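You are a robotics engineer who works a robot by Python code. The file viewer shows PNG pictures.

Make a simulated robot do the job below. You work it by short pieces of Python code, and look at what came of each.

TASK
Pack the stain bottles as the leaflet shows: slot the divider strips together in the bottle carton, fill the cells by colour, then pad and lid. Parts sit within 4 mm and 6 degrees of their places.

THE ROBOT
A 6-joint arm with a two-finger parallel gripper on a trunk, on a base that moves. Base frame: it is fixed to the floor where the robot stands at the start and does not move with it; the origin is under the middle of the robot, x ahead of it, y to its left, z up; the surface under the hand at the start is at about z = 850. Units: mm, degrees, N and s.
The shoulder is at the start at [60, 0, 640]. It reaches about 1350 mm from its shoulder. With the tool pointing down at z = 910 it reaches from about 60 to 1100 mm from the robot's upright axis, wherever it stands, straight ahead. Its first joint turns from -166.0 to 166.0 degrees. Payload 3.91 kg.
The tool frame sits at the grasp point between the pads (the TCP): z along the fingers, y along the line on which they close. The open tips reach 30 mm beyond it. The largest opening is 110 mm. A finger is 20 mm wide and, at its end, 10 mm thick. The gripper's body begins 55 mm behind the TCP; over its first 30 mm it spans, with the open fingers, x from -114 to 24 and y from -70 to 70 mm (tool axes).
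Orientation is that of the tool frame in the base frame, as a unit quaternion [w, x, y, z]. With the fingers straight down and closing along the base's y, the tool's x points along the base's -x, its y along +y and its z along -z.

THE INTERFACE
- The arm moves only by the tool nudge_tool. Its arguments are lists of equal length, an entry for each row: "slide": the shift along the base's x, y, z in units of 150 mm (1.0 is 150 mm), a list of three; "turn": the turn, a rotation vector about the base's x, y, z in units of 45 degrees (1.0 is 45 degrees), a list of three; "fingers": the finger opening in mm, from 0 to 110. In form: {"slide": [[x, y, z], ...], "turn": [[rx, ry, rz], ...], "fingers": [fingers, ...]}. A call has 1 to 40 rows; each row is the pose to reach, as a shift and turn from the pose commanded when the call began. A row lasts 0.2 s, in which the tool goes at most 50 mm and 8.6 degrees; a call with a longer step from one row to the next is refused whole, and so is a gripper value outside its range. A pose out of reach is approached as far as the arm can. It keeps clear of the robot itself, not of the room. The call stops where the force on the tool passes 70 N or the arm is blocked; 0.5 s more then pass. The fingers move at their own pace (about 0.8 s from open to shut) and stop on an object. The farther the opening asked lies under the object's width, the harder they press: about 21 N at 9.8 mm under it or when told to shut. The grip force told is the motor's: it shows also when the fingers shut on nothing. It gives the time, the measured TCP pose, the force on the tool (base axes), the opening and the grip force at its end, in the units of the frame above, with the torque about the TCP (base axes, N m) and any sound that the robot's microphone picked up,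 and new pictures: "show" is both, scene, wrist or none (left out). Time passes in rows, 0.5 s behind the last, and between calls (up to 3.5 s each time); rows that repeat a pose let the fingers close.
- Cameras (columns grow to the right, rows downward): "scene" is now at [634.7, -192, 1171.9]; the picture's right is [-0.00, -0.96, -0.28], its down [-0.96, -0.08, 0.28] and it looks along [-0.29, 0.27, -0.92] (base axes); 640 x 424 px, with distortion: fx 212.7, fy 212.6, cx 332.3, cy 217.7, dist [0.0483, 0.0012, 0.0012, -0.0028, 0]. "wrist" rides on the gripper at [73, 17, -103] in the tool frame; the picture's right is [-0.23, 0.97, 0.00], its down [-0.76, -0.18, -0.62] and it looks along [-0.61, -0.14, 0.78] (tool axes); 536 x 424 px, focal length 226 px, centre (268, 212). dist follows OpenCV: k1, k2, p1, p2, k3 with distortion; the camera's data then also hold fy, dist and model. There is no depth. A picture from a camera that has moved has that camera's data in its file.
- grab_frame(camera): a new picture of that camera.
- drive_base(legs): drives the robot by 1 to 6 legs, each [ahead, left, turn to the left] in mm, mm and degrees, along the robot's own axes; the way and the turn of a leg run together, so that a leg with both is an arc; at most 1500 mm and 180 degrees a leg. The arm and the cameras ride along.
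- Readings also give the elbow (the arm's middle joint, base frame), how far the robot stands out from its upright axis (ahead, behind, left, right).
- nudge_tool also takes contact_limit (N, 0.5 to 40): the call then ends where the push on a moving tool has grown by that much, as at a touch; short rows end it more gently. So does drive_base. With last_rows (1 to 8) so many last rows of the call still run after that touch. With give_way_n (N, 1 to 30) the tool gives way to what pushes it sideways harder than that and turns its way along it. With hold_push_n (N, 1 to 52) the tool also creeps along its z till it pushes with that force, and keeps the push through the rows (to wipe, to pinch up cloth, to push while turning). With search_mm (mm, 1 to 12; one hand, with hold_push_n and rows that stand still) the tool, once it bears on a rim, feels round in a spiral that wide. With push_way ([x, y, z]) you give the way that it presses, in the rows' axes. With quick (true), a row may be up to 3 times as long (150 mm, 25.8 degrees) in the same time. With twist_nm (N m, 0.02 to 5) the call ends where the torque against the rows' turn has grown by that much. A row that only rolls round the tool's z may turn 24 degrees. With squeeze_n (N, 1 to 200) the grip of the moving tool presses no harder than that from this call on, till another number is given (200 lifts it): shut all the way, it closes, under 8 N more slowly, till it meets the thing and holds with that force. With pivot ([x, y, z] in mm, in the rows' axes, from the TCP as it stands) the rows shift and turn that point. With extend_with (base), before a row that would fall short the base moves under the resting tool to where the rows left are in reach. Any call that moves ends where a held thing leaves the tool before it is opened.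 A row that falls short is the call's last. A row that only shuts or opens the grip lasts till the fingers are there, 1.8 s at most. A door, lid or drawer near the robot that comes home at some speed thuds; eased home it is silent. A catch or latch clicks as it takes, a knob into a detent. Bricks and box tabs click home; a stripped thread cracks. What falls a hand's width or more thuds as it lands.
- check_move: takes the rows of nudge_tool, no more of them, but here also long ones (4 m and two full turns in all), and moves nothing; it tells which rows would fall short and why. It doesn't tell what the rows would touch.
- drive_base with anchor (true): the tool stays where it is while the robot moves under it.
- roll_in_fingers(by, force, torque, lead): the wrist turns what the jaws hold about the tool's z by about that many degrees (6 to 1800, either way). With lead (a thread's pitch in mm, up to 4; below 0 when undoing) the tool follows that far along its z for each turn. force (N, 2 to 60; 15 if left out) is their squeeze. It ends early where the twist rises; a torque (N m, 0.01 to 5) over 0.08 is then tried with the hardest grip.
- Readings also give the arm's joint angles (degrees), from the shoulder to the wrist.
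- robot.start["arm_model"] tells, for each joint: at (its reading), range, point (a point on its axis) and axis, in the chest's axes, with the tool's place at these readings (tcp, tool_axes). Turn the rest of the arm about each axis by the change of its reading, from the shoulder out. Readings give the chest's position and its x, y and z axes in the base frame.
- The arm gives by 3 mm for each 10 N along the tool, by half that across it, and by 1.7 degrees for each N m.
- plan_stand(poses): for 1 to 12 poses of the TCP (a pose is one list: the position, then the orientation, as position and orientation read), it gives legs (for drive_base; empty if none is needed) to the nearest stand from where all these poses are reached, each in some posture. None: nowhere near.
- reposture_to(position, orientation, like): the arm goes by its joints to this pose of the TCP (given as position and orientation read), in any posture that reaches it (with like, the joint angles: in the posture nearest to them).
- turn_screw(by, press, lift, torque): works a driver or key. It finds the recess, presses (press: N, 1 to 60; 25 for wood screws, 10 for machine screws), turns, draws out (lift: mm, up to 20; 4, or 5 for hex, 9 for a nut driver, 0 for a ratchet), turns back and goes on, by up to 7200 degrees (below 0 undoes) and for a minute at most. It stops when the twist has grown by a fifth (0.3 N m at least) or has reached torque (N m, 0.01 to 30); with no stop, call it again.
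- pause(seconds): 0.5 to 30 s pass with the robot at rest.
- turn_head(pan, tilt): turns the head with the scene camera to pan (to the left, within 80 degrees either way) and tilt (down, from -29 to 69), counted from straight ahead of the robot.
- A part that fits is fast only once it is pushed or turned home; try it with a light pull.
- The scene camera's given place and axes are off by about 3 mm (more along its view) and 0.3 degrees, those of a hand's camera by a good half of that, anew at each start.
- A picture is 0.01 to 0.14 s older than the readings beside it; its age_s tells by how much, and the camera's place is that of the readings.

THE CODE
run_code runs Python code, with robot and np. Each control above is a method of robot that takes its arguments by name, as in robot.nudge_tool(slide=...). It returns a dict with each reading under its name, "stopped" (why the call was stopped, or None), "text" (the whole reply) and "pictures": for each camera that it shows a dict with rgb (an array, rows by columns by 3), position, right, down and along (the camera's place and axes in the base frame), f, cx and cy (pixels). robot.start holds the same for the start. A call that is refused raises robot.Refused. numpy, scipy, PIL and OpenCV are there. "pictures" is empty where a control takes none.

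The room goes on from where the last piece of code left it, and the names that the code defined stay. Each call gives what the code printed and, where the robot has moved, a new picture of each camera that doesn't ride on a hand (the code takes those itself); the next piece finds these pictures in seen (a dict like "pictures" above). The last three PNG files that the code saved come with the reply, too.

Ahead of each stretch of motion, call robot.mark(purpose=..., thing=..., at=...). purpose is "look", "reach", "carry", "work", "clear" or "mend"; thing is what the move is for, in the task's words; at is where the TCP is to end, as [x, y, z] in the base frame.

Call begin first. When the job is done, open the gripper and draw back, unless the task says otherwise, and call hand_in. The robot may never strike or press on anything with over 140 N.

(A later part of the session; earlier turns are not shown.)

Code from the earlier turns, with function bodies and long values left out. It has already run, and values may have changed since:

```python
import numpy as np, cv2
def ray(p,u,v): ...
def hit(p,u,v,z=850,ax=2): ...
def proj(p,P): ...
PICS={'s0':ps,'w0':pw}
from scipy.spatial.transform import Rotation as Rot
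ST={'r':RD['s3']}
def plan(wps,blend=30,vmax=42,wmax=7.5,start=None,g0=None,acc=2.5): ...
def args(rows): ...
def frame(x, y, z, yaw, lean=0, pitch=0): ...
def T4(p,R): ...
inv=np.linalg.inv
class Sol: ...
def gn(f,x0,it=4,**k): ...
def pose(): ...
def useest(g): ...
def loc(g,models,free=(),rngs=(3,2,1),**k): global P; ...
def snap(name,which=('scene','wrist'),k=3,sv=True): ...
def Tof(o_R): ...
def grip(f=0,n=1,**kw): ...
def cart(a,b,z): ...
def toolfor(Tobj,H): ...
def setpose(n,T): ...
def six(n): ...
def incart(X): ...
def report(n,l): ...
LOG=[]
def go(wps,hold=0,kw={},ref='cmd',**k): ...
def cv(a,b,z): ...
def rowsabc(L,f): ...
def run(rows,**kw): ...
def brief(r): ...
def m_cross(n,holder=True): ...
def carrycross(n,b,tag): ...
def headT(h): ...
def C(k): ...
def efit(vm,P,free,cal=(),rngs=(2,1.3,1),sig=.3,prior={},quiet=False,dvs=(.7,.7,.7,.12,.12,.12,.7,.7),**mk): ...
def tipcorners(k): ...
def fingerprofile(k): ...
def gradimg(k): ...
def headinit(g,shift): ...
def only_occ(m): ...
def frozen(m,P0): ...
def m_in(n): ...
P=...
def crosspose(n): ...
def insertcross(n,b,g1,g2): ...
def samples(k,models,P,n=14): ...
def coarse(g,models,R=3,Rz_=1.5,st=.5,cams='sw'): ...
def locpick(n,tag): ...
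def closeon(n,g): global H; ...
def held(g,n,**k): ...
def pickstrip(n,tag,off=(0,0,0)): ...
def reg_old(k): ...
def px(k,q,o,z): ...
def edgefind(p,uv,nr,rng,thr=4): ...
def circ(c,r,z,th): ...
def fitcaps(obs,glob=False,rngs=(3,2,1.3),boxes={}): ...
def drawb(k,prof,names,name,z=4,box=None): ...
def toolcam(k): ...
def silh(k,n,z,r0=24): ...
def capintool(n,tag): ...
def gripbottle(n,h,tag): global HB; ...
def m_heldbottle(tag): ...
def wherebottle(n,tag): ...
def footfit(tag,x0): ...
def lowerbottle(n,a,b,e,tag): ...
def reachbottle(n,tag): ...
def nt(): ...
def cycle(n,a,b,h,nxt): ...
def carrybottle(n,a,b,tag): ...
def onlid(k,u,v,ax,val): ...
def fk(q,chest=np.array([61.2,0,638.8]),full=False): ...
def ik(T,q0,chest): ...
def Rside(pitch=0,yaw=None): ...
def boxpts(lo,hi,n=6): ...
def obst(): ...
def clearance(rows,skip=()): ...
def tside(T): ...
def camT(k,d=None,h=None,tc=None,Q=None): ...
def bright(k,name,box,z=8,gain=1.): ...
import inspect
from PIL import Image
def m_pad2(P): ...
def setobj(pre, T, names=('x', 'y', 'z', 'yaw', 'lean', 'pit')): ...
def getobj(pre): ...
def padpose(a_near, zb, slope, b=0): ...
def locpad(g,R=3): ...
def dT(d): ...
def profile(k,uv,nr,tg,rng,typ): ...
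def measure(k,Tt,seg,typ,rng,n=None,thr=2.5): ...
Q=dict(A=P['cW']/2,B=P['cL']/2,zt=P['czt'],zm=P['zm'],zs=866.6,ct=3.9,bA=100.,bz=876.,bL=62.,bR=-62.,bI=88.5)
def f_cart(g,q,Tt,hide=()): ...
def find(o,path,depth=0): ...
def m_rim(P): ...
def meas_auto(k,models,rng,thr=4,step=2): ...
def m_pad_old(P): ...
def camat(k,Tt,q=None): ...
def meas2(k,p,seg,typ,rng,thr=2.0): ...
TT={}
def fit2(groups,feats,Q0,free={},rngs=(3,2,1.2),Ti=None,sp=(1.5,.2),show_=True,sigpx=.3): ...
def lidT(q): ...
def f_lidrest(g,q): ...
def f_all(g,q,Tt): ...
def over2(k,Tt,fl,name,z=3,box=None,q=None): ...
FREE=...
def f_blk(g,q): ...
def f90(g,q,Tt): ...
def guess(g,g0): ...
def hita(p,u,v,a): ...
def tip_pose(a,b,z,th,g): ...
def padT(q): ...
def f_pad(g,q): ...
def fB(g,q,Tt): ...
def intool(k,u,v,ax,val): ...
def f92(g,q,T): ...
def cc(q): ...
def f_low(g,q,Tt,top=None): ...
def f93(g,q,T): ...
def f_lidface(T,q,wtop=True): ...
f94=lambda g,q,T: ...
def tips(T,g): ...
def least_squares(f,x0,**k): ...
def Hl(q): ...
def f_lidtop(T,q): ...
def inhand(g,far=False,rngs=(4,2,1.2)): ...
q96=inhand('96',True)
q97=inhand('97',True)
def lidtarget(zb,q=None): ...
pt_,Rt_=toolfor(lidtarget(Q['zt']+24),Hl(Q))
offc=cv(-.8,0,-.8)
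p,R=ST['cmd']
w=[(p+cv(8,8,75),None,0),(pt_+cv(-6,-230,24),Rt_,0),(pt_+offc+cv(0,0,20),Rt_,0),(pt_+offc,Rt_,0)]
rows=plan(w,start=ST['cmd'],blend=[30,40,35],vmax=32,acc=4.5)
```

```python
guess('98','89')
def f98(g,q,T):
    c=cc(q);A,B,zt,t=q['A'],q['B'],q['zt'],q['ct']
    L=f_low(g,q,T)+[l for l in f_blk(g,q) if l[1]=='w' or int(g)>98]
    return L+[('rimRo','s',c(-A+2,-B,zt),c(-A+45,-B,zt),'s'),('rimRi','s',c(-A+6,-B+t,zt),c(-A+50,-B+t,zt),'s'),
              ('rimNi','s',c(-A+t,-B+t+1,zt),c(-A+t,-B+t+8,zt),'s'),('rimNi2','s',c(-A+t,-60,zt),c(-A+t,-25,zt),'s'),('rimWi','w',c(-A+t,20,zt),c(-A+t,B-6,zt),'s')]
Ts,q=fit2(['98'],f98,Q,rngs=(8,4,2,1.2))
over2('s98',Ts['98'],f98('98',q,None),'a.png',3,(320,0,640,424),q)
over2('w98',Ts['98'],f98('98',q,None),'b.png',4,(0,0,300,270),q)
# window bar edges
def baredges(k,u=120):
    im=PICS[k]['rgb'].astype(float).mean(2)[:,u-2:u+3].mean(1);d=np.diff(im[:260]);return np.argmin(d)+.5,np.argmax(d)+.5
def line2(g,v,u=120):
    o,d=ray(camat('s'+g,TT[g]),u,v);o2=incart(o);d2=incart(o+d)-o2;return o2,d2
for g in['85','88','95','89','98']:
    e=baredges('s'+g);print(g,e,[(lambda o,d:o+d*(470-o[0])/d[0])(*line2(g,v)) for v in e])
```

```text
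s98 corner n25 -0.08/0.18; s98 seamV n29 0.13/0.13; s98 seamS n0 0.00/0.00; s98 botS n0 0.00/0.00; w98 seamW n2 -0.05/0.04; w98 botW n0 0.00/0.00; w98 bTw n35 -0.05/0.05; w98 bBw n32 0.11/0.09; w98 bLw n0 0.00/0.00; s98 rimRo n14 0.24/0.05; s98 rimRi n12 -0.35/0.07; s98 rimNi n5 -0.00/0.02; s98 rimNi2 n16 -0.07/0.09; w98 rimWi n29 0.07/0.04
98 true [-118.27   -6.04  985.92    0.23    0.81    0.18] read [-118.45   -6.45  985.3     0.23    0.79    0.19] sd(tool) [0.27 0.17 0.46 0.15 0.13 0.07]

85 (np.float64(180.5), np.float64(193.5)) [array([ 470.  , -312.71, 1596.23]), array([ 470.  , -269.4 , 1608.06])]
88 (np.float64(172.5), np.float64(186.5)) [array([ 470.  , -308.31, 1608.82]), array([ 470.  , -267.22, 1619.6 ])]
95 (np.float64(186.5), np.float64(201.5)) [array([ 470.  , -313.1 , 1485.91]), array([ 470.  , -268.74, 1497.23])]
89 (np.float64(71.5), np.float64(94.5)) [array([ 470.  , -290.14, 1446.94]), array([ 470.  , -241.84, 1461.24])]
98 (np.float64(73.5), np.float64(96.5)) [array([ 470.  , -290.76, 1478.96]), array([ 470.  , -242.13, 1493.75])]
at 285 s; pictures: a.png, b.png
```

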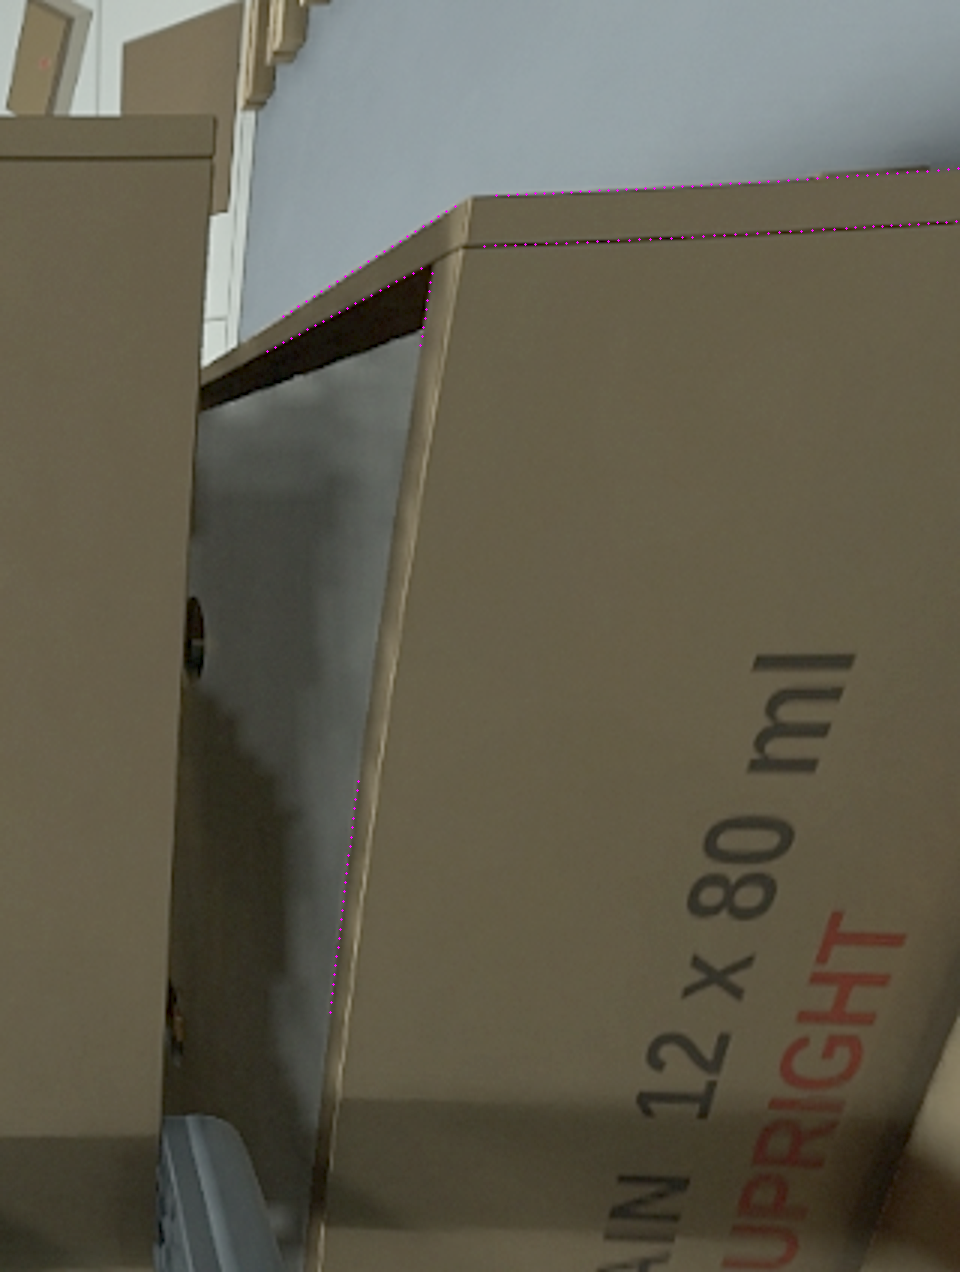

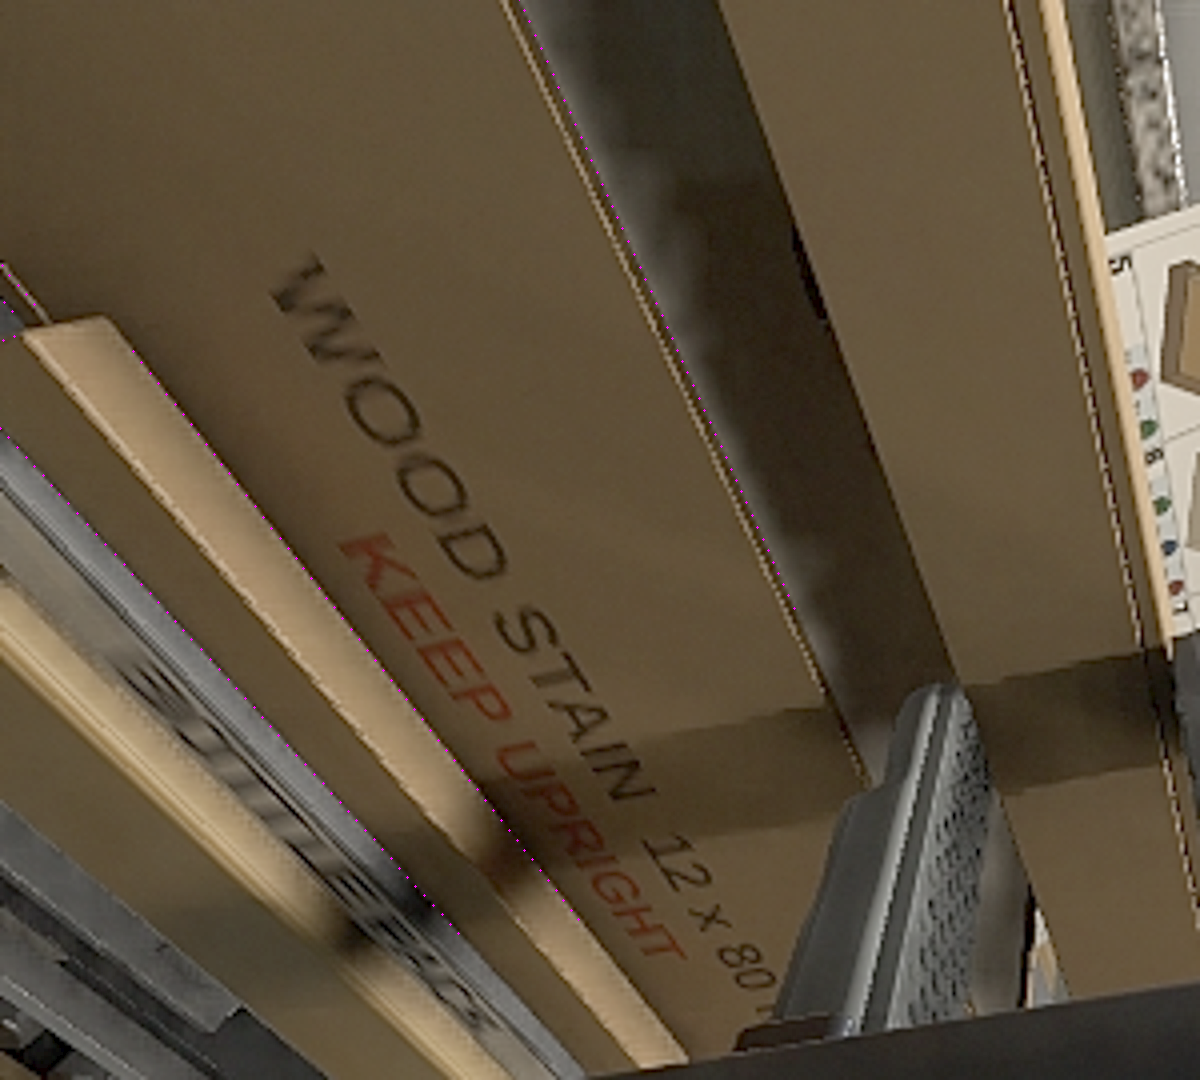

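```python
Q.update(mA=528.,mR0=-306.,mR1=-258.4,mL0=-308.9,mL1=-255.9,ldz=.5,lpt=.2,lda=0.,ldy=0.)
def f_bar(g,q):
    s='R' if g in('85','86','88','94','95','96','97') else 'L'
    return [('bar%d'%i,'s',cart(q['mA'],q['m%s%d'%(s,i)],1230),cart(q['mA'],q['m%s%d'%(s,i)],1680),'s') for i in(0,1)]
def lid96(q):
    Cn=T4(np.array([-q['lA'],0,-q['lh']/2]),np.eye(3));return lidT(q)@Cn@dT([q['lda'],0,q['ldz'],0,q['lpt'],q['ldy']])@inv(Cn)
def f_lseams(T,q):
    A,B,h=q['lA'],q['lB'],q['lh'];c=lambda *x:T[:3,:3]@np.array(x,float)+T[:3,3]
    return [('lsT1','s',c(-A,-B+4,-q['ltp']),c(-A,-85,-q['ltp']),'v'),('lsT2','s',c(-A,-85,-q['ltp']),c(-A,-25,-q['ltp']),'v')]
def fBig(g,q,T):
    L=f_bar(g,q)
    if g in('85','86','88','90'):return L+fB(g,q,T)
    if g=='89':return L+fB(g,q,T)
    if g=='91':return L+f90(g,q,T)+f_blk(g,q)
    if g in('92','93'):return L+f93(g,q,T)
    if g in('94','95'):return L+f_lidface(lidT(q),q)+f_lidtop(lidT(q),q)
    if g=='96':return L+f_lidface(lid96(q),q)+f_lidtop(lid96(q),q)
    return L+f98(g,q,T)
fit2(['95'],f94,Q,rngs=(8,4,2),Ti={'95':T4(cart(-155.63,-302.16,880.06),Rside(.86,P['cyaw']+.12).as_matrix())},show_=False)
TT['96']=TT['95'].copy()
GG=['85','86','88','89','90','91','92','93','94','95','96','98']
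FB=dict(FREE,bI=.5,bA=.5,bz=.5,bR=.5,bL=.5,mA=15,mR0=5,mR1=5,mL0=5,mL1=5,ldz=.5,lpt=.3,lda=.15,ldy=.05,ca=.5,cb=.2,cyw=.05)
FB['lyw']=.12;Q['lyw']=.08
for i in range(6):Q['cs%d'%i]=0.;Q['cw%d'%i]=0.
import time;t0=time.time()
Ts,qb=fit2(GG,fBig,Q,free=FB,rngs=(3,1.5))
print(time.time()-t0)
Hb=inv(Ts['96'])@lid96(qb)
def lidrel(T,H_,q):
    Tl=inv(lidtarget(q['zt'],q))@T@H_;A,B,h=q['lA'],q['lB'],q['lh']
    e=Rot.from_matrix(Tl[:3,:3]).as_euler('ZYX',degrees=True);c=Tl[:3,:3]@[0,0,-h]+Tl[:3,3]+[0,0,h]
    print('lid bottom centre rel. carton rim',c,'yaw,pitch,roll',e);return np.r_[c,e]
lidrel(Ts['98'],Hb,qb)
```

```text
s85 bar0 n26 0.01/0.09; s85 bar1 n25 -0.05/0.13; s85 lR n9 0.03/0.10; s85 lbot n7 -0.18/0.08; s85 lbot2 n23 0.06/0.11; s85 ltop n2 0.14/0.04; w85 lbotw n27 0.06/0.08; s85 lseam n1 -0.01/0.00; s85 lseamT n5 -0.07/0.05; s85 lL n5 -0.28/0.58; w85 lRw n5 -0.25/0.19; s85 cFR n4 0.23/0.04; s85 cRim n5 -0.11/0.68; s86 bar0 n28 0.06/0.14; s86 bar1 n28 -0.04/0.08; s86 lR n16 -0.04/0.15; s86 lbot n13 -0.09/0.12; s86 lbot2 n37 0.12/0.10; s86 ltop n3 -0.01/0.65; w86 lbotw n33 0.09/0.06; s86 lseam n15 0.09/0.17; s86 lseamT n9 0.02/0.14; s86 cFR n4 -0.05/0.10; s86 cRim n4 0.40/0.65; s88 bar0 n29 0.28/0.13; s88 bar1 n28 -0.17/0.10; s88 lRt n27 -0.02/0.20; s88 lF n38 0.13/0.13; s88 lLt n6 0.14/0.35; w88 lLtw n23 0.05/0.12; w88 lFw n31 0.01/0.20; w88 lLw n9 0.01/0.12; w88 lbotw n42 -0.11/0.22; w88 lseamTw n34 0.21/0.22; s88 cFR n7 -0.22/0.09; s89 bar0 n37 -0.00/0.11; s89 bar1 n36 0.04/0.11; s89 lLb n12 -0.09/0.06; s89 lF n8 -0.20/0.13; s89 corner n45 0.01/0.30; s89 rimRo n18 -0.05/0.29; s89 rimRi n14 -0.05/0.05; s89 rimF n33 0.52/0.35; s89 rimN n6 0.20/0.11; s89 seamV n44 0.09/0.16; s89 seamS n5 0.03/0.18; w89 seamW n19 0.02/0.05; w89 botW n17 0.00/0.06; w89 rimW n27 -0.32/0.14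; s89 bTs n40 -0.05/0.14; w89 bTw n33 0.06/0.09; w89 bBw n33 0.07/0.21; w89 bLw n4 0.04/0.13; s90 bar0 n37 -0.00/0.12; s90 bar1 n36 -0.05/0.10; s90 bTs n40 0.04/0.09; w90 bTw n33 -0.05/0.05; s90 bBs n28 0.00/0.10; w90 bBw n33 0.06/0.33; s90 bRs n7 -0.10/0.10; w90 bLw n3 0.21/0.23; s90 corner n54 0.06/0.35; s90 seamV n51 0.00/0.13; s90 seamS n25 -0.06/0.19; s90 botS n28 -0.00/0.13; w90 seamW n16 -0.03/0.05; w90 botW n16 0.01/0.07; s90 rimN n5 -0.10/0.55; s91 bar0 n26 0.04/0.09; s91 bar1 n27 -0.05/0.10; s91 corner n34 -0.02/0.18; s91 seamV n33 -0.00/0.17; s91 seamS n15 -0.02/0.09; s91 botS n16 0.08/0.13; w91 seamW n10 0.00/0.07; w91 botW n10 0.02/0.03; s91 rimN n4 0.02/0.11; s91 bTs n29 -0.05/0.08; w91 bTw n29 -0.09/0.14; s91 bBs n25 0.01/0.13; w91 bBw n27 0.06/0.31; s91 bRs n5 0.10/0.65; w91 bLw n4 -0.13/0.55; s92 bar0 n25 0.00/0.09; s92 bar1 n26 0.06/0.11; s92 corner n46 -0.01/0.29; s92 seamV n44 0.04/0.11; s92 seamS n19 0.00/0.09; s92 botS n21 0.04/0.10; w92 seamW n11 0.01/0.04; w92 botW n11 -0.01/0.07; s92 bTs n36 -0.00/0.11; w92 bTw n31 0.03/0.39; s92 bBs n24 -0.03/0.20; w92 bBw n28 -0.09/0.19; s92 bRs n5 0.06/0.53; w92 bLw n3 0.02/0.13; s93 bar0 n25 -0.03/0.08; s93 bar1 n26 0.10/0.08; s93 corner n52 -0.04/0.19; s93 seamV n48 0.00/0.07; s93 seamS n21 0.03/0.06; s93 botS n23 0.00/0.12; w93 seamW n11 -0.01/0.05; w93 botW n12 -0.09/0.08; s93 bTs n38 -0.00/0.08; w93 bTw n30 0.00/0.27; s93 bBs n26 0.03/0.15; w93 bBw n29 -0.14/0.12; s93 bRs n5 -0.02/0.54; w93 bLw n4 0.08/0.05; s93 rimN n45 -0.11/0.45; w93 rimW n28 0.19/0.19; s94 bar0 n30 0.04/0.12; s94 bar1 n29 0.06/0.13; s94 lR n19 -0.02/0.12; s94 lseam n18 0.03/0.11; s94 lbot1 n25 0.05/0.14; s94 lbot2 n29 0.02/0.09; s94 ltop1 n24 -0.09/0.75; s94 ltop2 n28 0.03/0.33; w94 lbotw1 n18 0.01/0.06; w94 lbotw2 n14 -0.06/0.03; w94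 ltopw1 n19 0.02/0.07; w94 ltopw2 n10 0.02/0.03; w94 lfarw n22 -0.02/0.17; s95 bar0 n30 -0.21/0.14; s95 bar1 n30 0.08/0.13; s95 lR n22 -0.00/0.08; s95 lseam n22 0.01/0.04; s95 lbot1 n30 -0.01/0.16; s95 lbot2 n32 -0.04/0.08; s95 ltop1 n30 0.19/0.37; s95 ltop2 n33 -0.27/0.33; w95 lbotw1 n19 0.07/0.05; w95 lbotw2 n15 0.02/0.04; w95 ltopw1 n20 0.03/0.09; w95 ltopw2 n11 0.08/0.04; w95 lfarw n22 -0.10/0.06; s96 bar0 n31 -0.04/0.08; s96 bar1 n30 0.15/0.14; s96 lR n23 0.04/0.14; s96 lseam n22 -0.07/0.09; s96 lbot1 n30 0.05/0.11; s96 lbot2 n33 -0.02/0.09; s96 ltop1 n31 0.18/0.33; s96 ltop2 n33 -0.19/0.39; w96 lbotw1 n19 0.01/0.04; w96 lbotw2 n15 -0.08/0.04; w96 ltopw1 n20 0.02/0.07; w96 ltopw2 n11 0.06/0.04; w96 lfarw n22 -0.02/0.19; s98 bar0 n36 0.01/0.10; s98 bar1 n35 -0.09/0.10; s98 corner n21 -0.01/0.17; s98 seamV n29 0.08/0.16; s98 seamS n0 0.00/0.00; s98 botS n0 0.00/0.00; w98 seamW n2 -0.00/0.03; w98 botW n0 0.00/0.00; w98 bTw n36 0.13/0.05; w98 bBw n32 -0.03/0.08; w98 bLw n0 0.00/0.00; s98 rimRo n14 0.25/0.07; s98 rimRi n12 -0.38/0.11; s98 rimNi n5 -0.05/0.02; s98 rimNi2 n16 -0.02/0.09; w98 rimWi n7 0.03/0.02
85 true [-241.73 -296.36  898.42    0.59   -0.07    0.23] read [-241.28 -296.34  897.4     0.7    -0.01    0.11] sd(tool) [0.49 0.41 0.53 0.14 0.09 0.07]
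86 true [-178.95 -296.6   898.6     0.16    0.34    0.21] read [-179.91 -295.32  897.3     0.17    0.16    0.19] sd(tool) [0.44 0.32 0.48 0.14 0.08 0.07]
88 true [-167.05 -261.96  991.75    0.25    0.14   -0.13] read [-167.99 -260.59  990.5     0.07    0.18   -0.04] sd(tool) [0.45 0.51 0.51 0.12 0.09 0.08]
89 true [-121.61   -0.67  965.26   -0.06    1.65    0.07] read [-123.19   -0.1   965.5    -0.11    1.61    0.03] sd(tool) [0.29 0.26 0.31 0.08 0.07 0.06]
90 true [-121.12    0.59  946.92   -0.07    1.59    0.07] read [-121.6     1.34  946.8    -0.11    1.61    0.03] sd(tool) [0.29 0.27 0.33 0.12 0.08 0.07]
91 true [-146.46    0.47  928.46   -0.1    13.66   -0.11] read [-146.61    2.44  929.     -0.17   13.74   -0.16] sd(tool) [0.3  0.31 0.37 0.15 0.09 0.06]
92 true [-122.79    0.36  926.45   -0.04   13.59   -0.1 ] read [-123.63    0.79  926.2    -0.11   13.67   -0.11] sd(tool) [0.29 0.28 0.36 0.13 0.08 0.07]
93 true [-115.39    0.03  927.9    -0.05   13.64   -0.06] read [-115.36   -0.1   926.     -0.16   13.61   -0.06] sd(tool) [0.29 0.24 0.3  0.12 0.07 0.05]
94 true [-167.46 -302.55  879.98    0.21    0.94    0.15] read [-168.91 -303.01  880.2     0.18    0.85    0.14] sd(tool) [0.42 0.26 0.51 0.09 0.09 0.06]
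95 true [-155.83 -302.39  880.2     0.16    0.97    0.18] read [-155.59 -301.88  880.8     0.06    0.75    0.01] sd(tool) [0.41 0.26 0.48 0.09 0.08 0.05]
96 true [-155.49 -302.25  880.12    0.03    1.16    0.23] read [-155.24 -301.64  879.1     0.3     1.07    0.27] sd(tool) [0.41 0.53 0.5  0.17 0.08 0.05]
98 true [-118.11   -6.38  985.8     0.31    0.79    0.24] read [-118.45   -6.45  985.3     0.23    0.79    0.19] sd(tool) [0.33 0.29 0.51 0.15 0.09 0.07]
zs 866.19(0.16), ct 3.90(0.03), lt 2.93(0.04), ltp 3.08(0.09), la -36.99(0.38), lb -296.38(0.24), lyw 0.04(0.07), lh 33.56(0.11), lA 92.56(0.24), lB 124.96(0.18), zm 862.58(0.16), cs0 -0.12(0.24), cs1 -0.36(0.28), cs2 0.19(0.25), cs3 -0.02(0.06), cs4 0.04(0.06), cs5 0.05(0.05), cw0 0.19(0.23), cw1 0.01(0.25), cw2 0.08(0.25), cw3 0.02(0.06), cw4 -0.02(0.06), cw5 0.01(0.06), bI 89.95(0.19), bA 101.20(0.07), bz 876.40(0.21), bR -80.64(0.10), bL 79.53(0.27), mA 527.41(8.54), mR0 -305.75(1.13), mR1 -257.38(1.58), mL0 -308.58(2.71), mL1 -256.09(2.08), ldz 0.39(0.48), lpt 0.11(0.18), lda 0.01(0.15), ldy -0.00(0.05), ca 0.20(0.08), cb 0.03(0.09), cyw 0.01(0.03)
313.69769382476807
lid bottom centre rel. carton rim [ 0.23  0.04 24.7 ] yaw,pitch,roll [ 0.31 -0.27  0.  ]
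at 285 s; pictures: none, as the robot has not moved
```

```python
Q.update(qb)
def lidfeat(g,H_,rng=2):
    T=TT[g];Tl=T@H_;A,B,h=Q['lA'],Q['lB'],Q['lh'];c=lambda *x:Tl[:3,:3]@np.array(x,float)+Tl[:3,3]
    L=f_lidface(Tl,Q)+f_lidtop(Tl,Q)+f_lseams(Tl,Q)+[('lsTw','w',c(-A,20,-Q['ltp']),c(-A,B-3,-Q['ltp']),'r')];o={}
    for n,c_,a,b,typ in L:
        p=camat(c_+g,T);m=meas2(c_+g,p,(a,b),typ,rng)
        if len(m):o[n]=round(float(np.median(((m[:,1:3]-proj(p,a+m[:,:1]*(b-a)))*m[:,3:5]).sum(1))),2)
    return o
for g in['96','97','98']:print(g,lidfeat(g,Hb))
T=TT['98']
print('tips',tips(T,33),'wall',Q['ca']-Q['A'])
print('lid near face in tool',[Hb[:3,:3]@[-Q['lA'],-6,z]+Hb[:3,3] for z in(0,-Q['lh'])])
print('clearances',Q['lA']-Q['lt']-Q['A'],Q['lB']-Q['lt']-Q['B'])
# pad's right edge
p=camat('s98',T)
for u,v in[(460.5,109.5),(440,117),(420,124.5),(400,132)]:
    m=profile('s98',np.array([u,v]),np.array([.35,.937]),np.array([.937,-.35]),3,'+')
    if m: print(incart(hit(p,u+.35*m[0],v+.937*m[0],942.6)))
print([(l[1],l[2]) for l in LOG[-1:]])
```

```text
96 {'lR': 0.04, 'lseam': -0.07, 'lbot1': 0.05, 'lbot2': -0.02, 'ltop1': 0.18, 'ltop2': -0.2, 'lbotw1': 0.01, 'lbotw2': -0.07, 'ltopw1': 0.02, 'ltopw2': 0.06, 'lfarw': -0.01, 'lsT1': 0.65, 'lsT2': 0.31, 'lsTw': 1.49}
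97 {'lR': 0.12, 'lseam': -0.06, 'lbot1': 0.71, 'lbot2': 0.71, 'ltop1': 0.05, 'ltop2': -0.82, 'lbotw1': -0.55, 'lbotw2': -0.75, 'ltopw1': -0.0, 'ltopw2': 0.07, 'lfarw': -0.01, 'lsT1': 0.65, 'lsT2': 0.3, 'lsTw': 1.47}
98 {'lR': -0.06, 'lseam': -0.11, 'lbot1': 0.63, 'lbot2': -0.29, 'ltop1': -0.9, 'ltop2': -0.66, 'lbotw1': -0.16, 'lbotw2': -0.27, 'ltopw1': 0.04, 'ltopw2': 0.11, 'lfarw': -0.11, 'lsT1': 0.64, 'lsT2': 0.27, 'lsTw': 1.45}
tips (array([ -88.28,   -6.29, 1002.34]), array([-88.74,  -6.16, 969.34])) wall -87.87539913644807
lid near face in tool [array([-0.14, 16.93, 25.64]), array([ -0.27, -16.62,  26.26])]
clearances 1.5526759988483576 1.5021726023284288
[ -80.36 -111.46  942.6 ]
[ -67.94 -111.25  942.6 ]
[ -49.87 -111.46  942.6 ]
[ -22.06 -111.38  942.6 ]
[(array([ 0.57, -0.59,  0.47, -0.06, -0.29,  0.13]), [10.7, -17.2, 0.0, 136.9, 141.0, 35.3, -56.7])]
at 285 s; pictures: none, as the robot has not moved
```

```python
def lidrows(T,zb,da=-.15,db=0,steps=(.2,.5,.8,.95,1.),early=2.,gain=1.):
    Tt=lidtarget(Q['zt']+zb)@T4(np.array([da,db,0]),np.eye(3))@inv(Hb)
    d=Tt[:3,3]-T[:3,3];rv=Rot.from_matrix(Tt[:3,:3]@T[:3,:3].T).as_rotvec(degrees=True)
    print('move',incart(T[:3,3]+d)-incart(T[:3,3]),rv)
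    return np.array([np.r_[d[:2]*min(1,s*early)*gain,d[2]*s,rv*min(1,s*early)*gain,0] for s in steps])
rows=lidrows(TT['98'],4)
robot.mark(purpose='carry',thing='lid',at=[float(x) for x in pt_-[0,0,54.5]])
r=run(rows,contact_limit=3)
snap('99',k=2)
guess('99','98')
def fH(g,q,T):
    c=cc(q);A,B,zt,t=q['A'],q['B'],q['zt'],q['ct']
    zb=incart((T@Hb)[:3,3])[2]-q['lh']
    return f_low(g,q,T,top=min(zt,zb-3))+f_blk(g,q)+f_bar(g,q)
Ts,q=fit2(['99'],fH,Q,rngs=(6,3,1.5))
lidrel(Ts['99'],Hb,Q);print(lidfeat('99',Hb));print('tips',tips(Ts['99'],33),'wall',Q['ca']-Q['A'])
```

```text
move [ -0.34   0.6  -20.14] [-0.05  0.26 -0.31]
t 285.9 pose [320.8  -30.5  965.5  -80.02   0.11  88.74] F [-0.1, 0.7, 0.0] M [-0.02, 0.03, 0.03] gap 33.0 grip 20.7 stop None
   read-cmd [-0.59  0.08  0.81 -0.17 -0.11 -0.13]
s99 corner n43 -0.06/0.14; s99 seamV n43 0.04/0.10; s99 seamS n0 0.00/0.00; s99 botS n0 0.00/0.00; w99 seamW n13 0.01/0.05; w99 botW n11 0.02/0.04; s99 bTs n40 -0.01/0.18; w99 bTw n35 0.07/0.05; s99 bBs n0 0.00/0.00; w99 bBw n35 -0.11/0.12; s99 bRs n0 0.00/0.00; w99 bLw n4 0.04/0.13; s99 bar0 n37 0.03/0.11; s99 bar1 n36 -0.06/0.10
99 true [-118.06   -4.66  966.07   -0.21    1.16    0.23] read [-119.81   -4.99  965.5    -0.34    1.26    0.11] sd(tool) [0.18 0.21 0.33 0.15 0.07 0.08]

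lid bottom centre rel. carton rim [0.23 0.68 4.2 ] yaw,pitch,roll [-0.21  0.1   0.  ]
{'lR': -0.01, 'lseam': -0.15, 'lbot1': -0.11, 'lbot2': -0.19, 'ltop1': -0.86, 'ltop2': -0.65, 'lbotw1': -0.08, 'lbotw2': -0.22, 'ltopw1': 0.04, 'ltopw2': 0.09, 'lfarw': -0.05, 'lsT1': 0.65, 'lsT2': 0.28, 'lsTw': 1.43}
tips (array([-88.12,  -4.84, 982.42]), array([-88.79,  -4.7 , 949.43])) wall -87.87539913644807
at 286 s; pictures: scene, s99.png, w99.png
```

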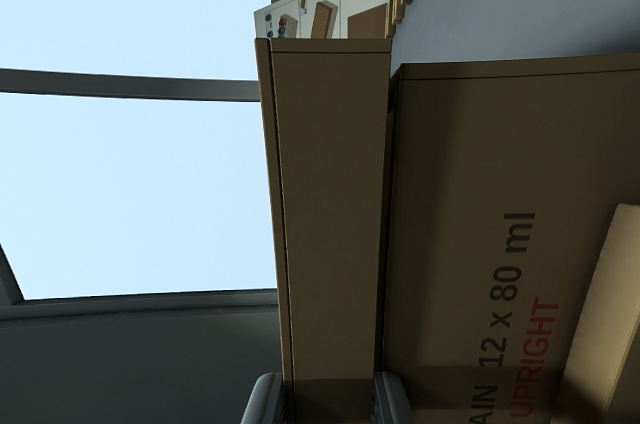

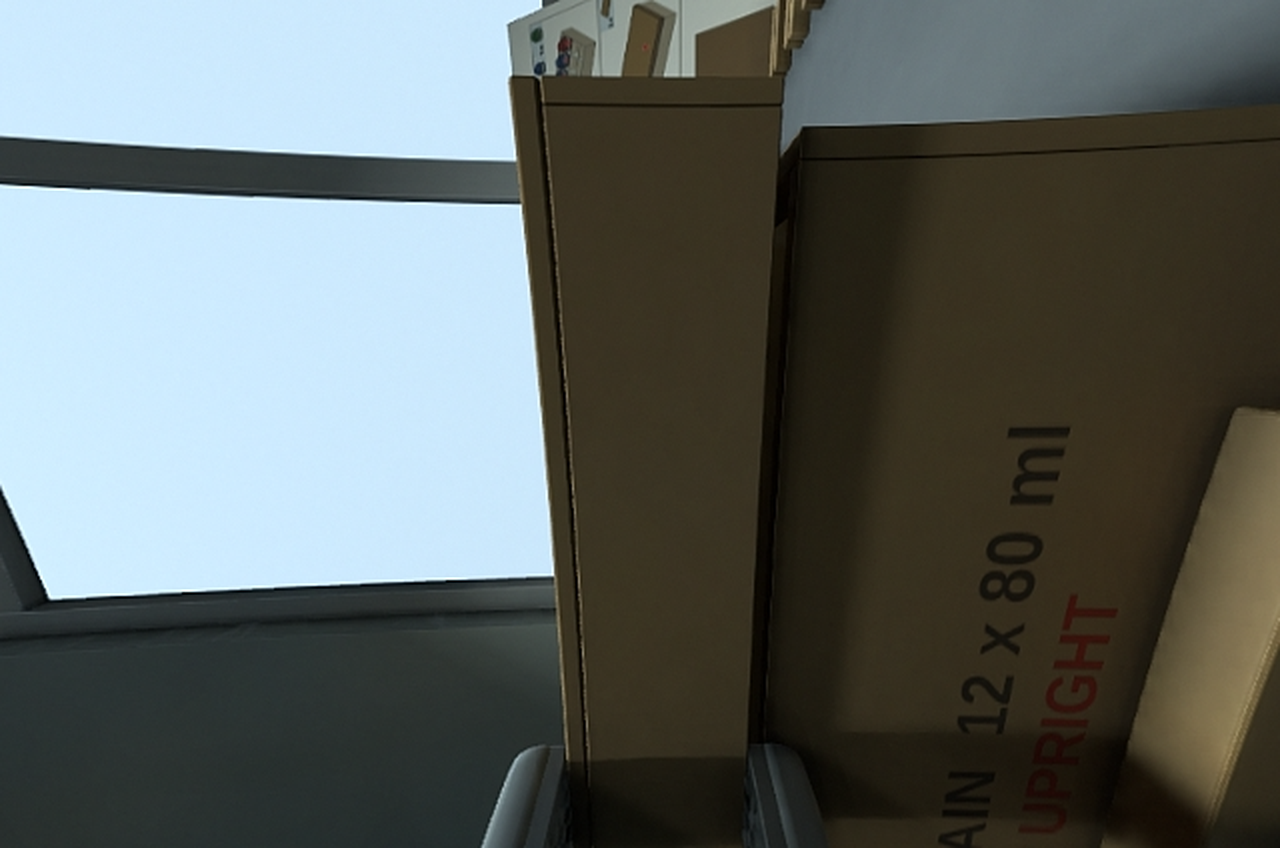

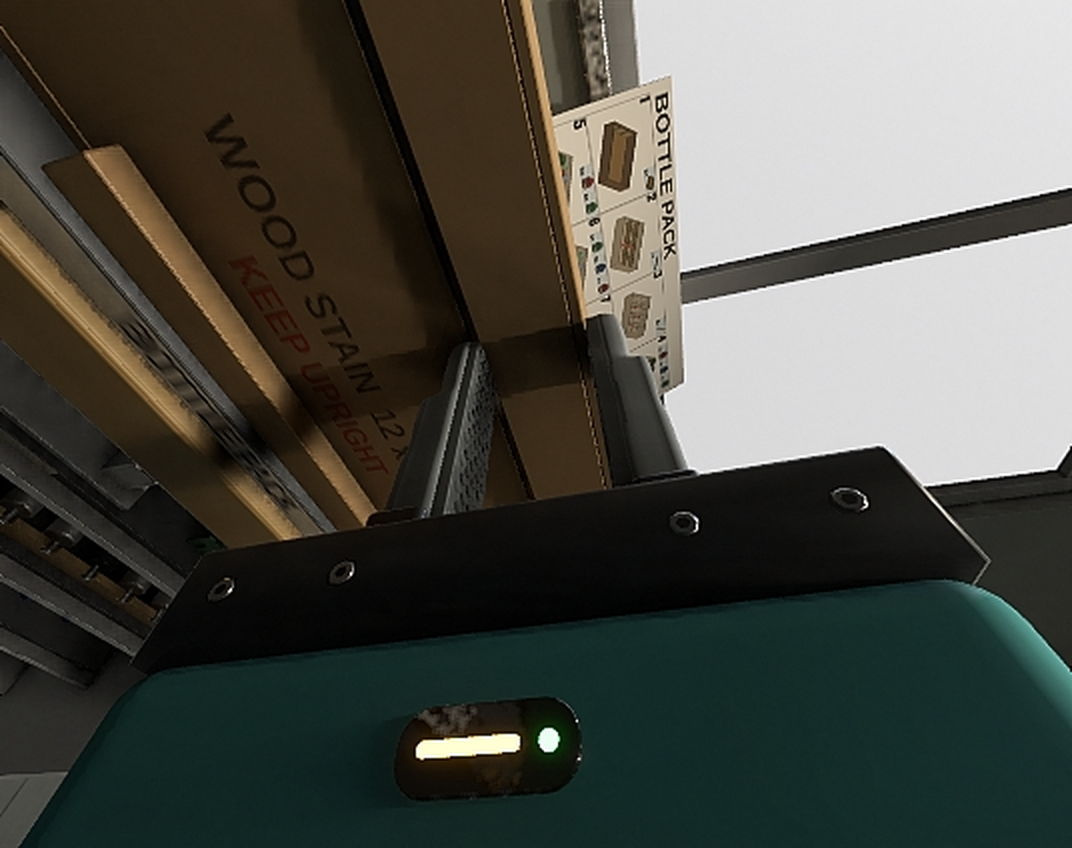

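```python
rows=rowsabc([(0,0,-z) for z in(2,4,6,8,12,17,22,27,30.5,33,35,36.7)],0)
r=run(rows,contact_limit=3.5)
snap('100',k=2)
guess('100','99')
Ts,q=fit2(['100'],fH,Q,rngs=(6,3,1.5))
lidrel(Ts['100'],Hb,Q);print(lidfeat('100',Hb));print('tips',tips(Ts['100'],33),'wall',Q['ca']-Q['A'])
```

```text
t 289.0 pose [322.3  -29.2  931.6  -80.02   0.19  89.1 ] F [-0.3, -0.3, 1.7] M [0.01, -0.12, 0.02] gap 33.0 grip 20.4 stop stopped in row 12: the force on the tool changed by as much as was asked; the commanded pose now lies on the row's line, as far along as the tool got
   read-cmd [ 0.91  1.38 -0.01 -0.03 -0.44 -0.13]
s100 corner n10 -0.17/0.77; s100 seamV n0 0.00/0.00; s100 seamS n25 -0.16/0.22; s100 botS n28 -0.19/0.16; w100 seamW n11 0.01/0.04; w100 botW n12 0.03/0.04; s100 bTs n40 0.07/0.29; w100 bTw n34 0.46/0.11; s100 bBs n35 0.36/0.42; w100 bBw n35 -0.29/0.22; s100 bRs n2 -0.21/0.25; w100 bLw n3 0.80/0.09; s100 bar0 n37 0.01/0.15; s100 bar1 n36 -0.12/0.19
100 true [-115.51   -4.28  930.2    -0.32    1.14    0.34] read [-118.1    -3.98  931.6    -0.34    0.9     0.19] sd(tool) [0.11 0.12 0.22 0.12 0.08 0.06]

lid bottom centre rel. carton rim [  2.8    0.86 -31.62] yaw,pitch,roll [-0.32  0.08  0.11]
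{'lR': 0.05, 'lseam': -0.05, 'lbot1': -0.01, 'lbot2': -0.2, 'ltop1': -0.57, 'ltop2': -0.43, 'lbotw1': -0.18, 'lbotw2': -0.32, 'ltopw1': 0.01, 'ltopw2': 0.04, 'lfarw': -0.06, 'lsT1': 0.66, 'lsT2': 0.3, 'lsTw': 1.4}
tips (array([-85.58,  -4.55, 946.56]), array([-86.24,  -4.35, 913.56])) wall -87.87539913644807
at 289 s; pictures: scene, s100.png, w100.png
```

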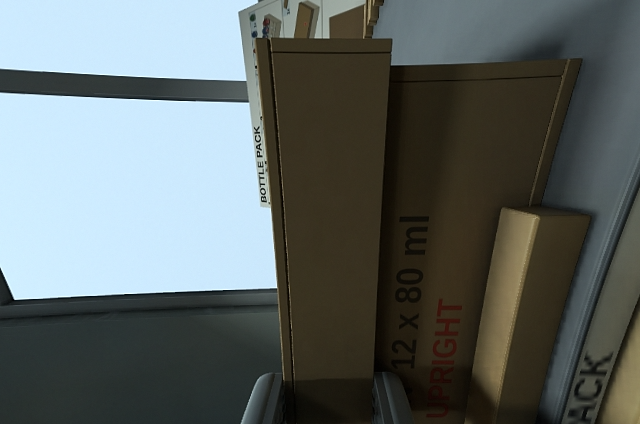

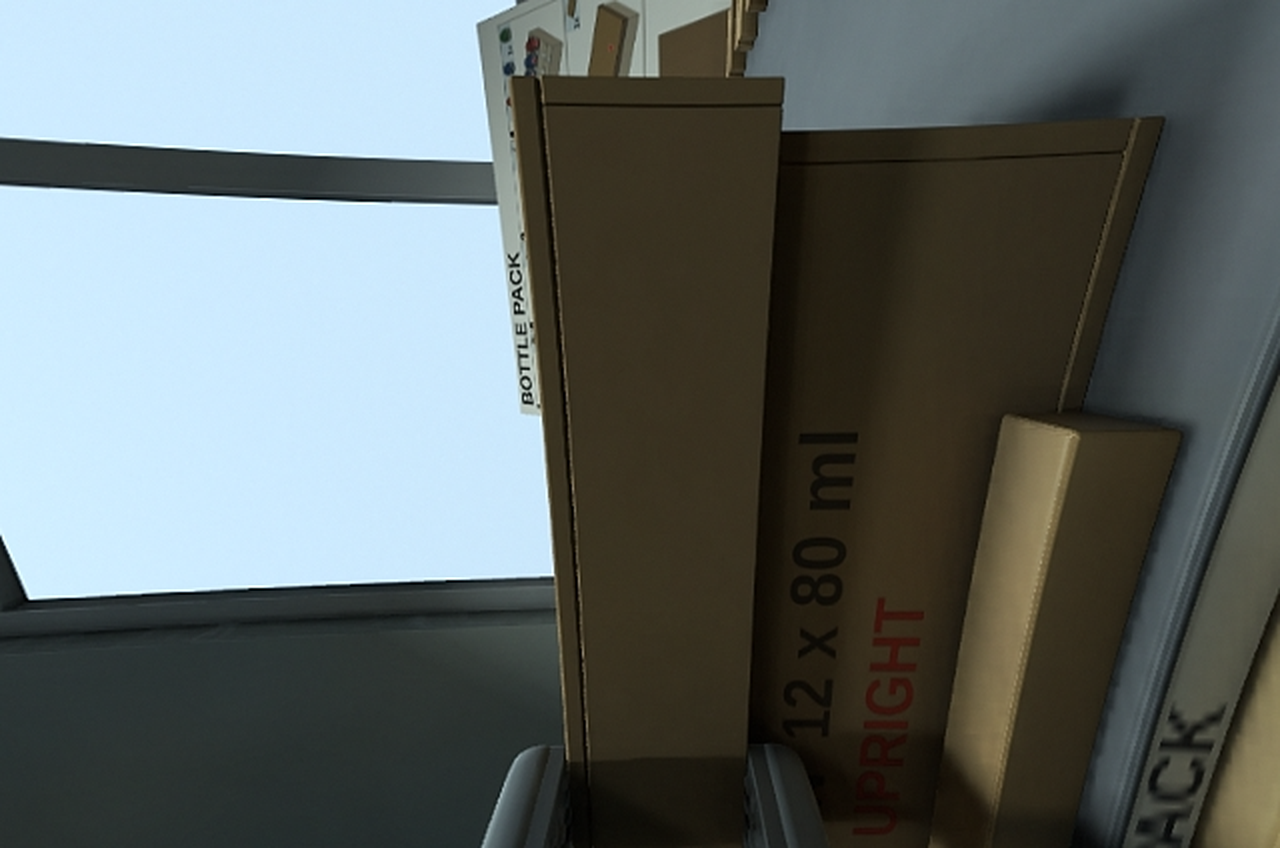

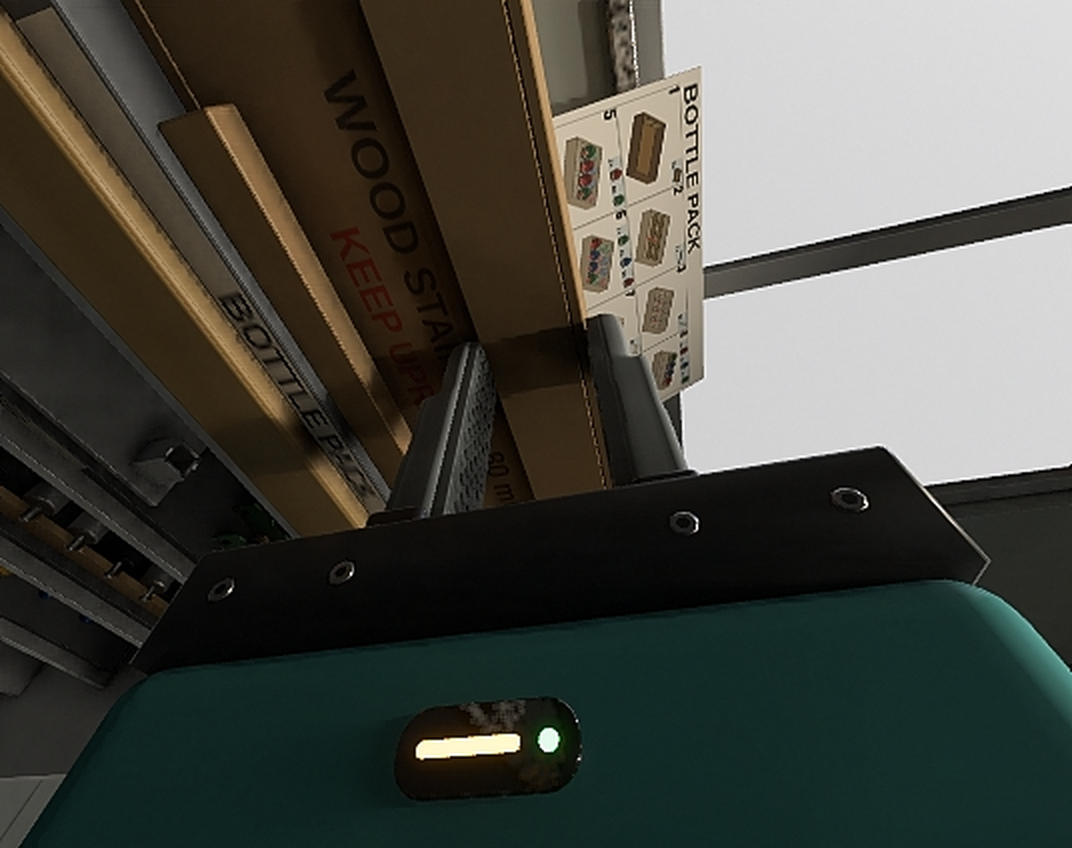

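```python
TT['100']=T4(cart(-118.3,-5.2,931.3),Rside(1.1,P['cyaw']-.3).as_matrix())
Ts,q=fit2(['100'],fH,Q,free=dict(ca=.5,cb=.3),rngs=(5,3,1.5))
lidrel(Ts['100'],Hb,q);print('tips',tips(Ts['100'],33),'wall',q['ca']-Q['A'],'seat at',-(Q['lh']-Q['ltp']))
over2('s100',Ts['100'],fH('100',q,Ts['100'])+f_lidface(Ts['100']@Hb,q),'a.png',3,(240,0,640,424),q)
```

```text
s100 corner n35 0.06/0.13; s100 seamV n29 -0.00/0.12; s100 seamS n24 -0.11/0.20; s100 botS n27 0.06/0.12; w100 seamW n11 -0.05/0.06; w100 botW n11 0.08/0.03; s100 bTs n40 0.13/0.11; w100 bTw n35 0.02/0.16; s100 bBs n31 -0.07/0.14; w100 bBw n35 -0.10/0.24; s100 bRs n9 0.20/0.39; w100 bLw n4 -0.12/0.13; s100 bar0 n37 -0.02/0.11; s100 bar1 n36 -0.04/0.13
100 true [-117.98   -5.18  931.81   -0.25    0.92    0.2 ] read [-118.1    -3.98  931.6    -0.34    0.9     0.19] sd(tool) [0.1  0.16 0.28 0.13 0.07 0.06]
ca 0.15(0.09), cb -0.02(0.12)
lid bottom centre rel. carton rim [  0.44   0.12 -29.57] yaw,pitch,roll [-0.25 -0.14 -0.03]
tips (array([-88.11,  -5.37, 948.28]), array([-88.64,  -5.25, 915.29])) wall -87.92655345407674 seat at -30.486804770238397
at 289 s; pictures: a.png
```

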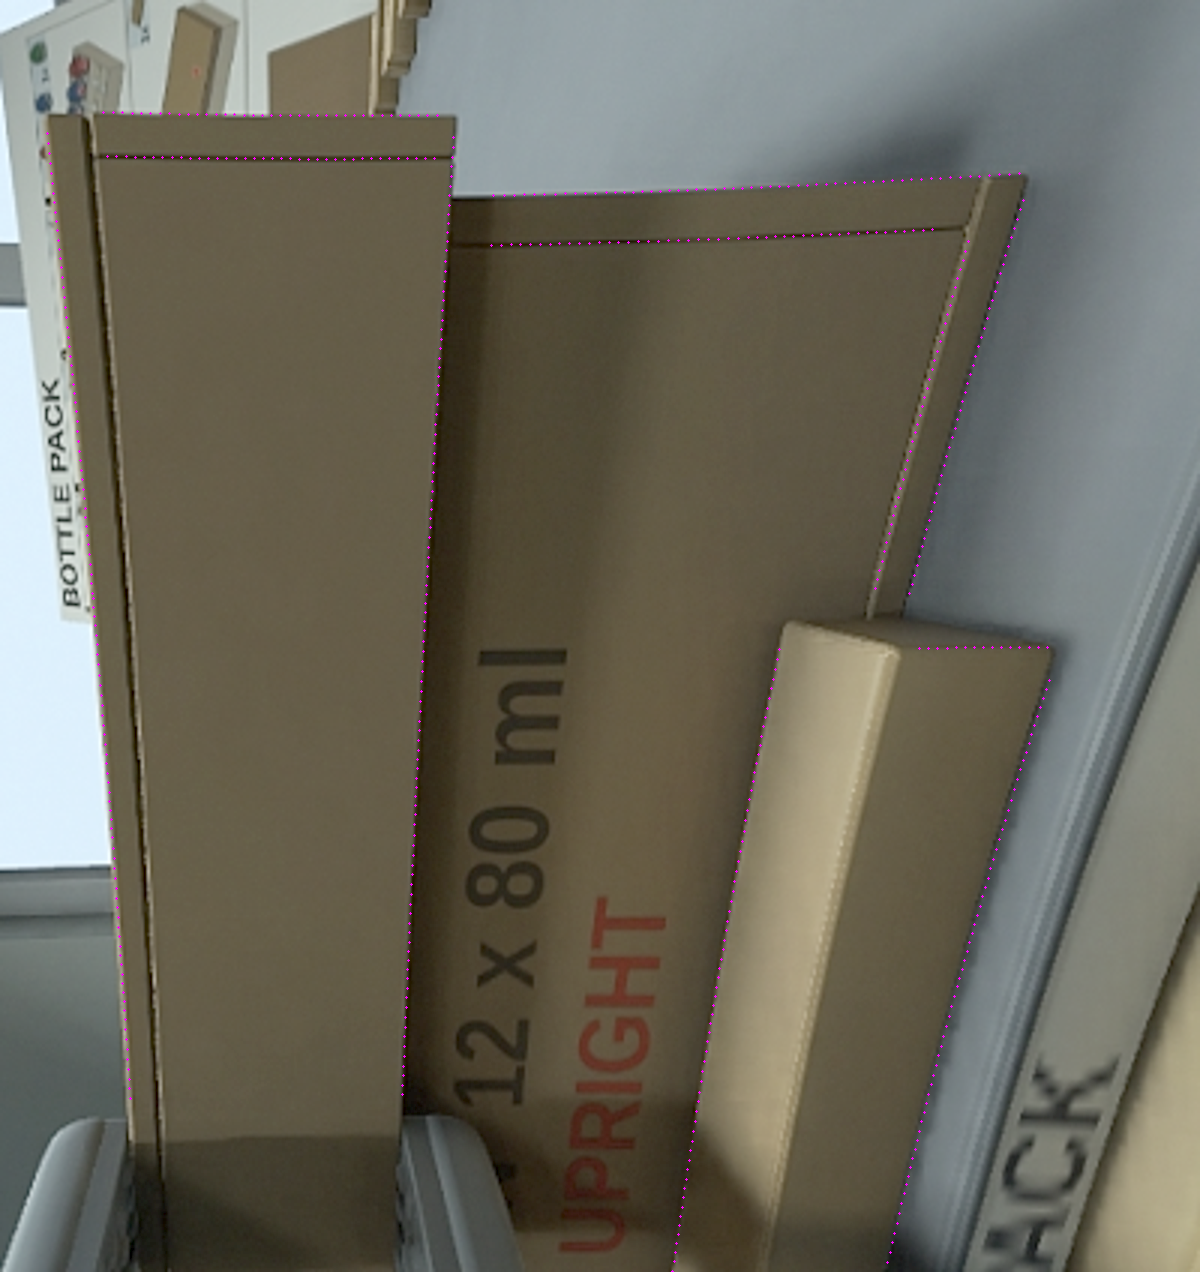

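```python
p,R=ST['cmd'];off=p-TT['100'][:3,3];print(incart(p),off)
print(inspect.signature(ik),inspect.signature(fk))
for th in(35,40,45):
    Rp=Rside(th)
    w=[(p+cv(-16,0,2),None,46),(cart(-132,-4,985),Rside(12),40),(cart(-60,-1,1005),Rside(th*.8),5),(cart(-17,0,987),Rp,0)]
    rows=plan(w,start=ST['cmd'],g0=46,blend=[8,30,25],vmax=36,wmax=7,acc=3)
    print(th,len(rows),robot.check_move(**args(rows))['text'])
    if th==40:
        rows40=rows
        for r_ in rows:
            Rm=Rot.from_rotvec(r_[3:6],degrees=True)*R;pp=p+r_[:3]-off
            print(incart(pp),'low tip',incart(pp+Rm.apply([0,-r_[6]/2-10,29.6]))[[0,2]],'body',incart(pp+Rm.apply([0,-70,-55]))[[0,2]],round(r_[6]))
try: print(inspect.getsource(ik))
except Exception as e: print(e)
print([(a['at'],a['range']) for a in robot.start['arm_model']['joints']] if 'joints' in robot.start['arm_model'] else robot.start['arm_model'])
```

```text
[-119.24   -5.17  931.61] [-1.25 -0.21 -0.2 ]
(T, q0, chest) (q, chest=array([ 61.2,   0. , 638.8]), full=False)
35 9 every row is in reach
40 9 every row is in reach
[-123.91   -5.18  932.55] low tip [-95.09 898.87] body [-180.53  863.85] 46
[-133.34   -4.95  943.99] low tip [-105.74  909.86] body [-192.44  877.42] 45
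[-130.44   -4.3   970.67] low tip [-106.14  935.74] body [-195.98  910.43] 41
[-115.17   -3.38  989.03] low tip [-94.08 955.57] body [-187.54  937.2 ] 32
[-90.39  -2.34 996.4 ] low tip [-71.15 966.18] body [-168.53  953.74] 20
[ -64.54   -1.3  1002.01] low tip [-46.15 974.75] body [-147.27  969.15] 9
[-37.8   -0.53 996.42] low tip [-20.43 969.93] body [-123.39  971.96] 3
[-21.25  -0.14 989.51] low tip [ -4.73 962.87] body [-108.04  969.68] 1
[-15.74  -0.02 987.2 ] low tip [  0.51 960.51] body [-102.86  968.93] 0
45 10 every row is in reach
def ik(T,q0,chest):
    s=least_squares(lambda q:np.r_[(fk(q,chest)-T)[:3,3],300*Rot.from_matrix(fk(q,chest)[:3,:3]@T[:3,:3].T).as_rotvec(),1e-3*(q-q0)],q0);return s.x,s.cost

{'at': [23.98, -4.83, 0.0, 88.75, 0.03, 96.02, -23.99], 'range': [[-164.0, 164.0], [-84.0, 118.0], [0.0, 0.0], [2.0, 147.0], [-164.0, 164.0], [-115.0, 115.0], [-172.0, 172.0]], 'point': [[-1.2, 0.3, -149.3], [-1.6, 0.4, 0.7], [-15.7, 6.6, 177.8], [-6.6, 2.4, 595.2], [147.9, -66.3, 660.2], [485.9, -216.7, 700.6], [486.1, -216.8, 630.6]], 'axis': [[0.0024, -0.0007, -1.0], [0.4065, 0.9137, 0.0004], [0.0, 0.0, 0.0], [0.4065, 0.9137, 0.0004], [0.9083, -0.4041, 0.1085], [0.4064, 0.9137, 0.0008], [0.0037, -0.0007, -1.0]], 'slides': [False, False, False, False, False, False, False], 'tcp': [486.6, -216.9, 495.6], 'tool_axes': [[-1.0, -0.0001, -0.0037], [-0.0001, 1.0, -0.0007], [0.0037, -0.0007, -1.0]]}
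at 289 s; pictures: scene
```

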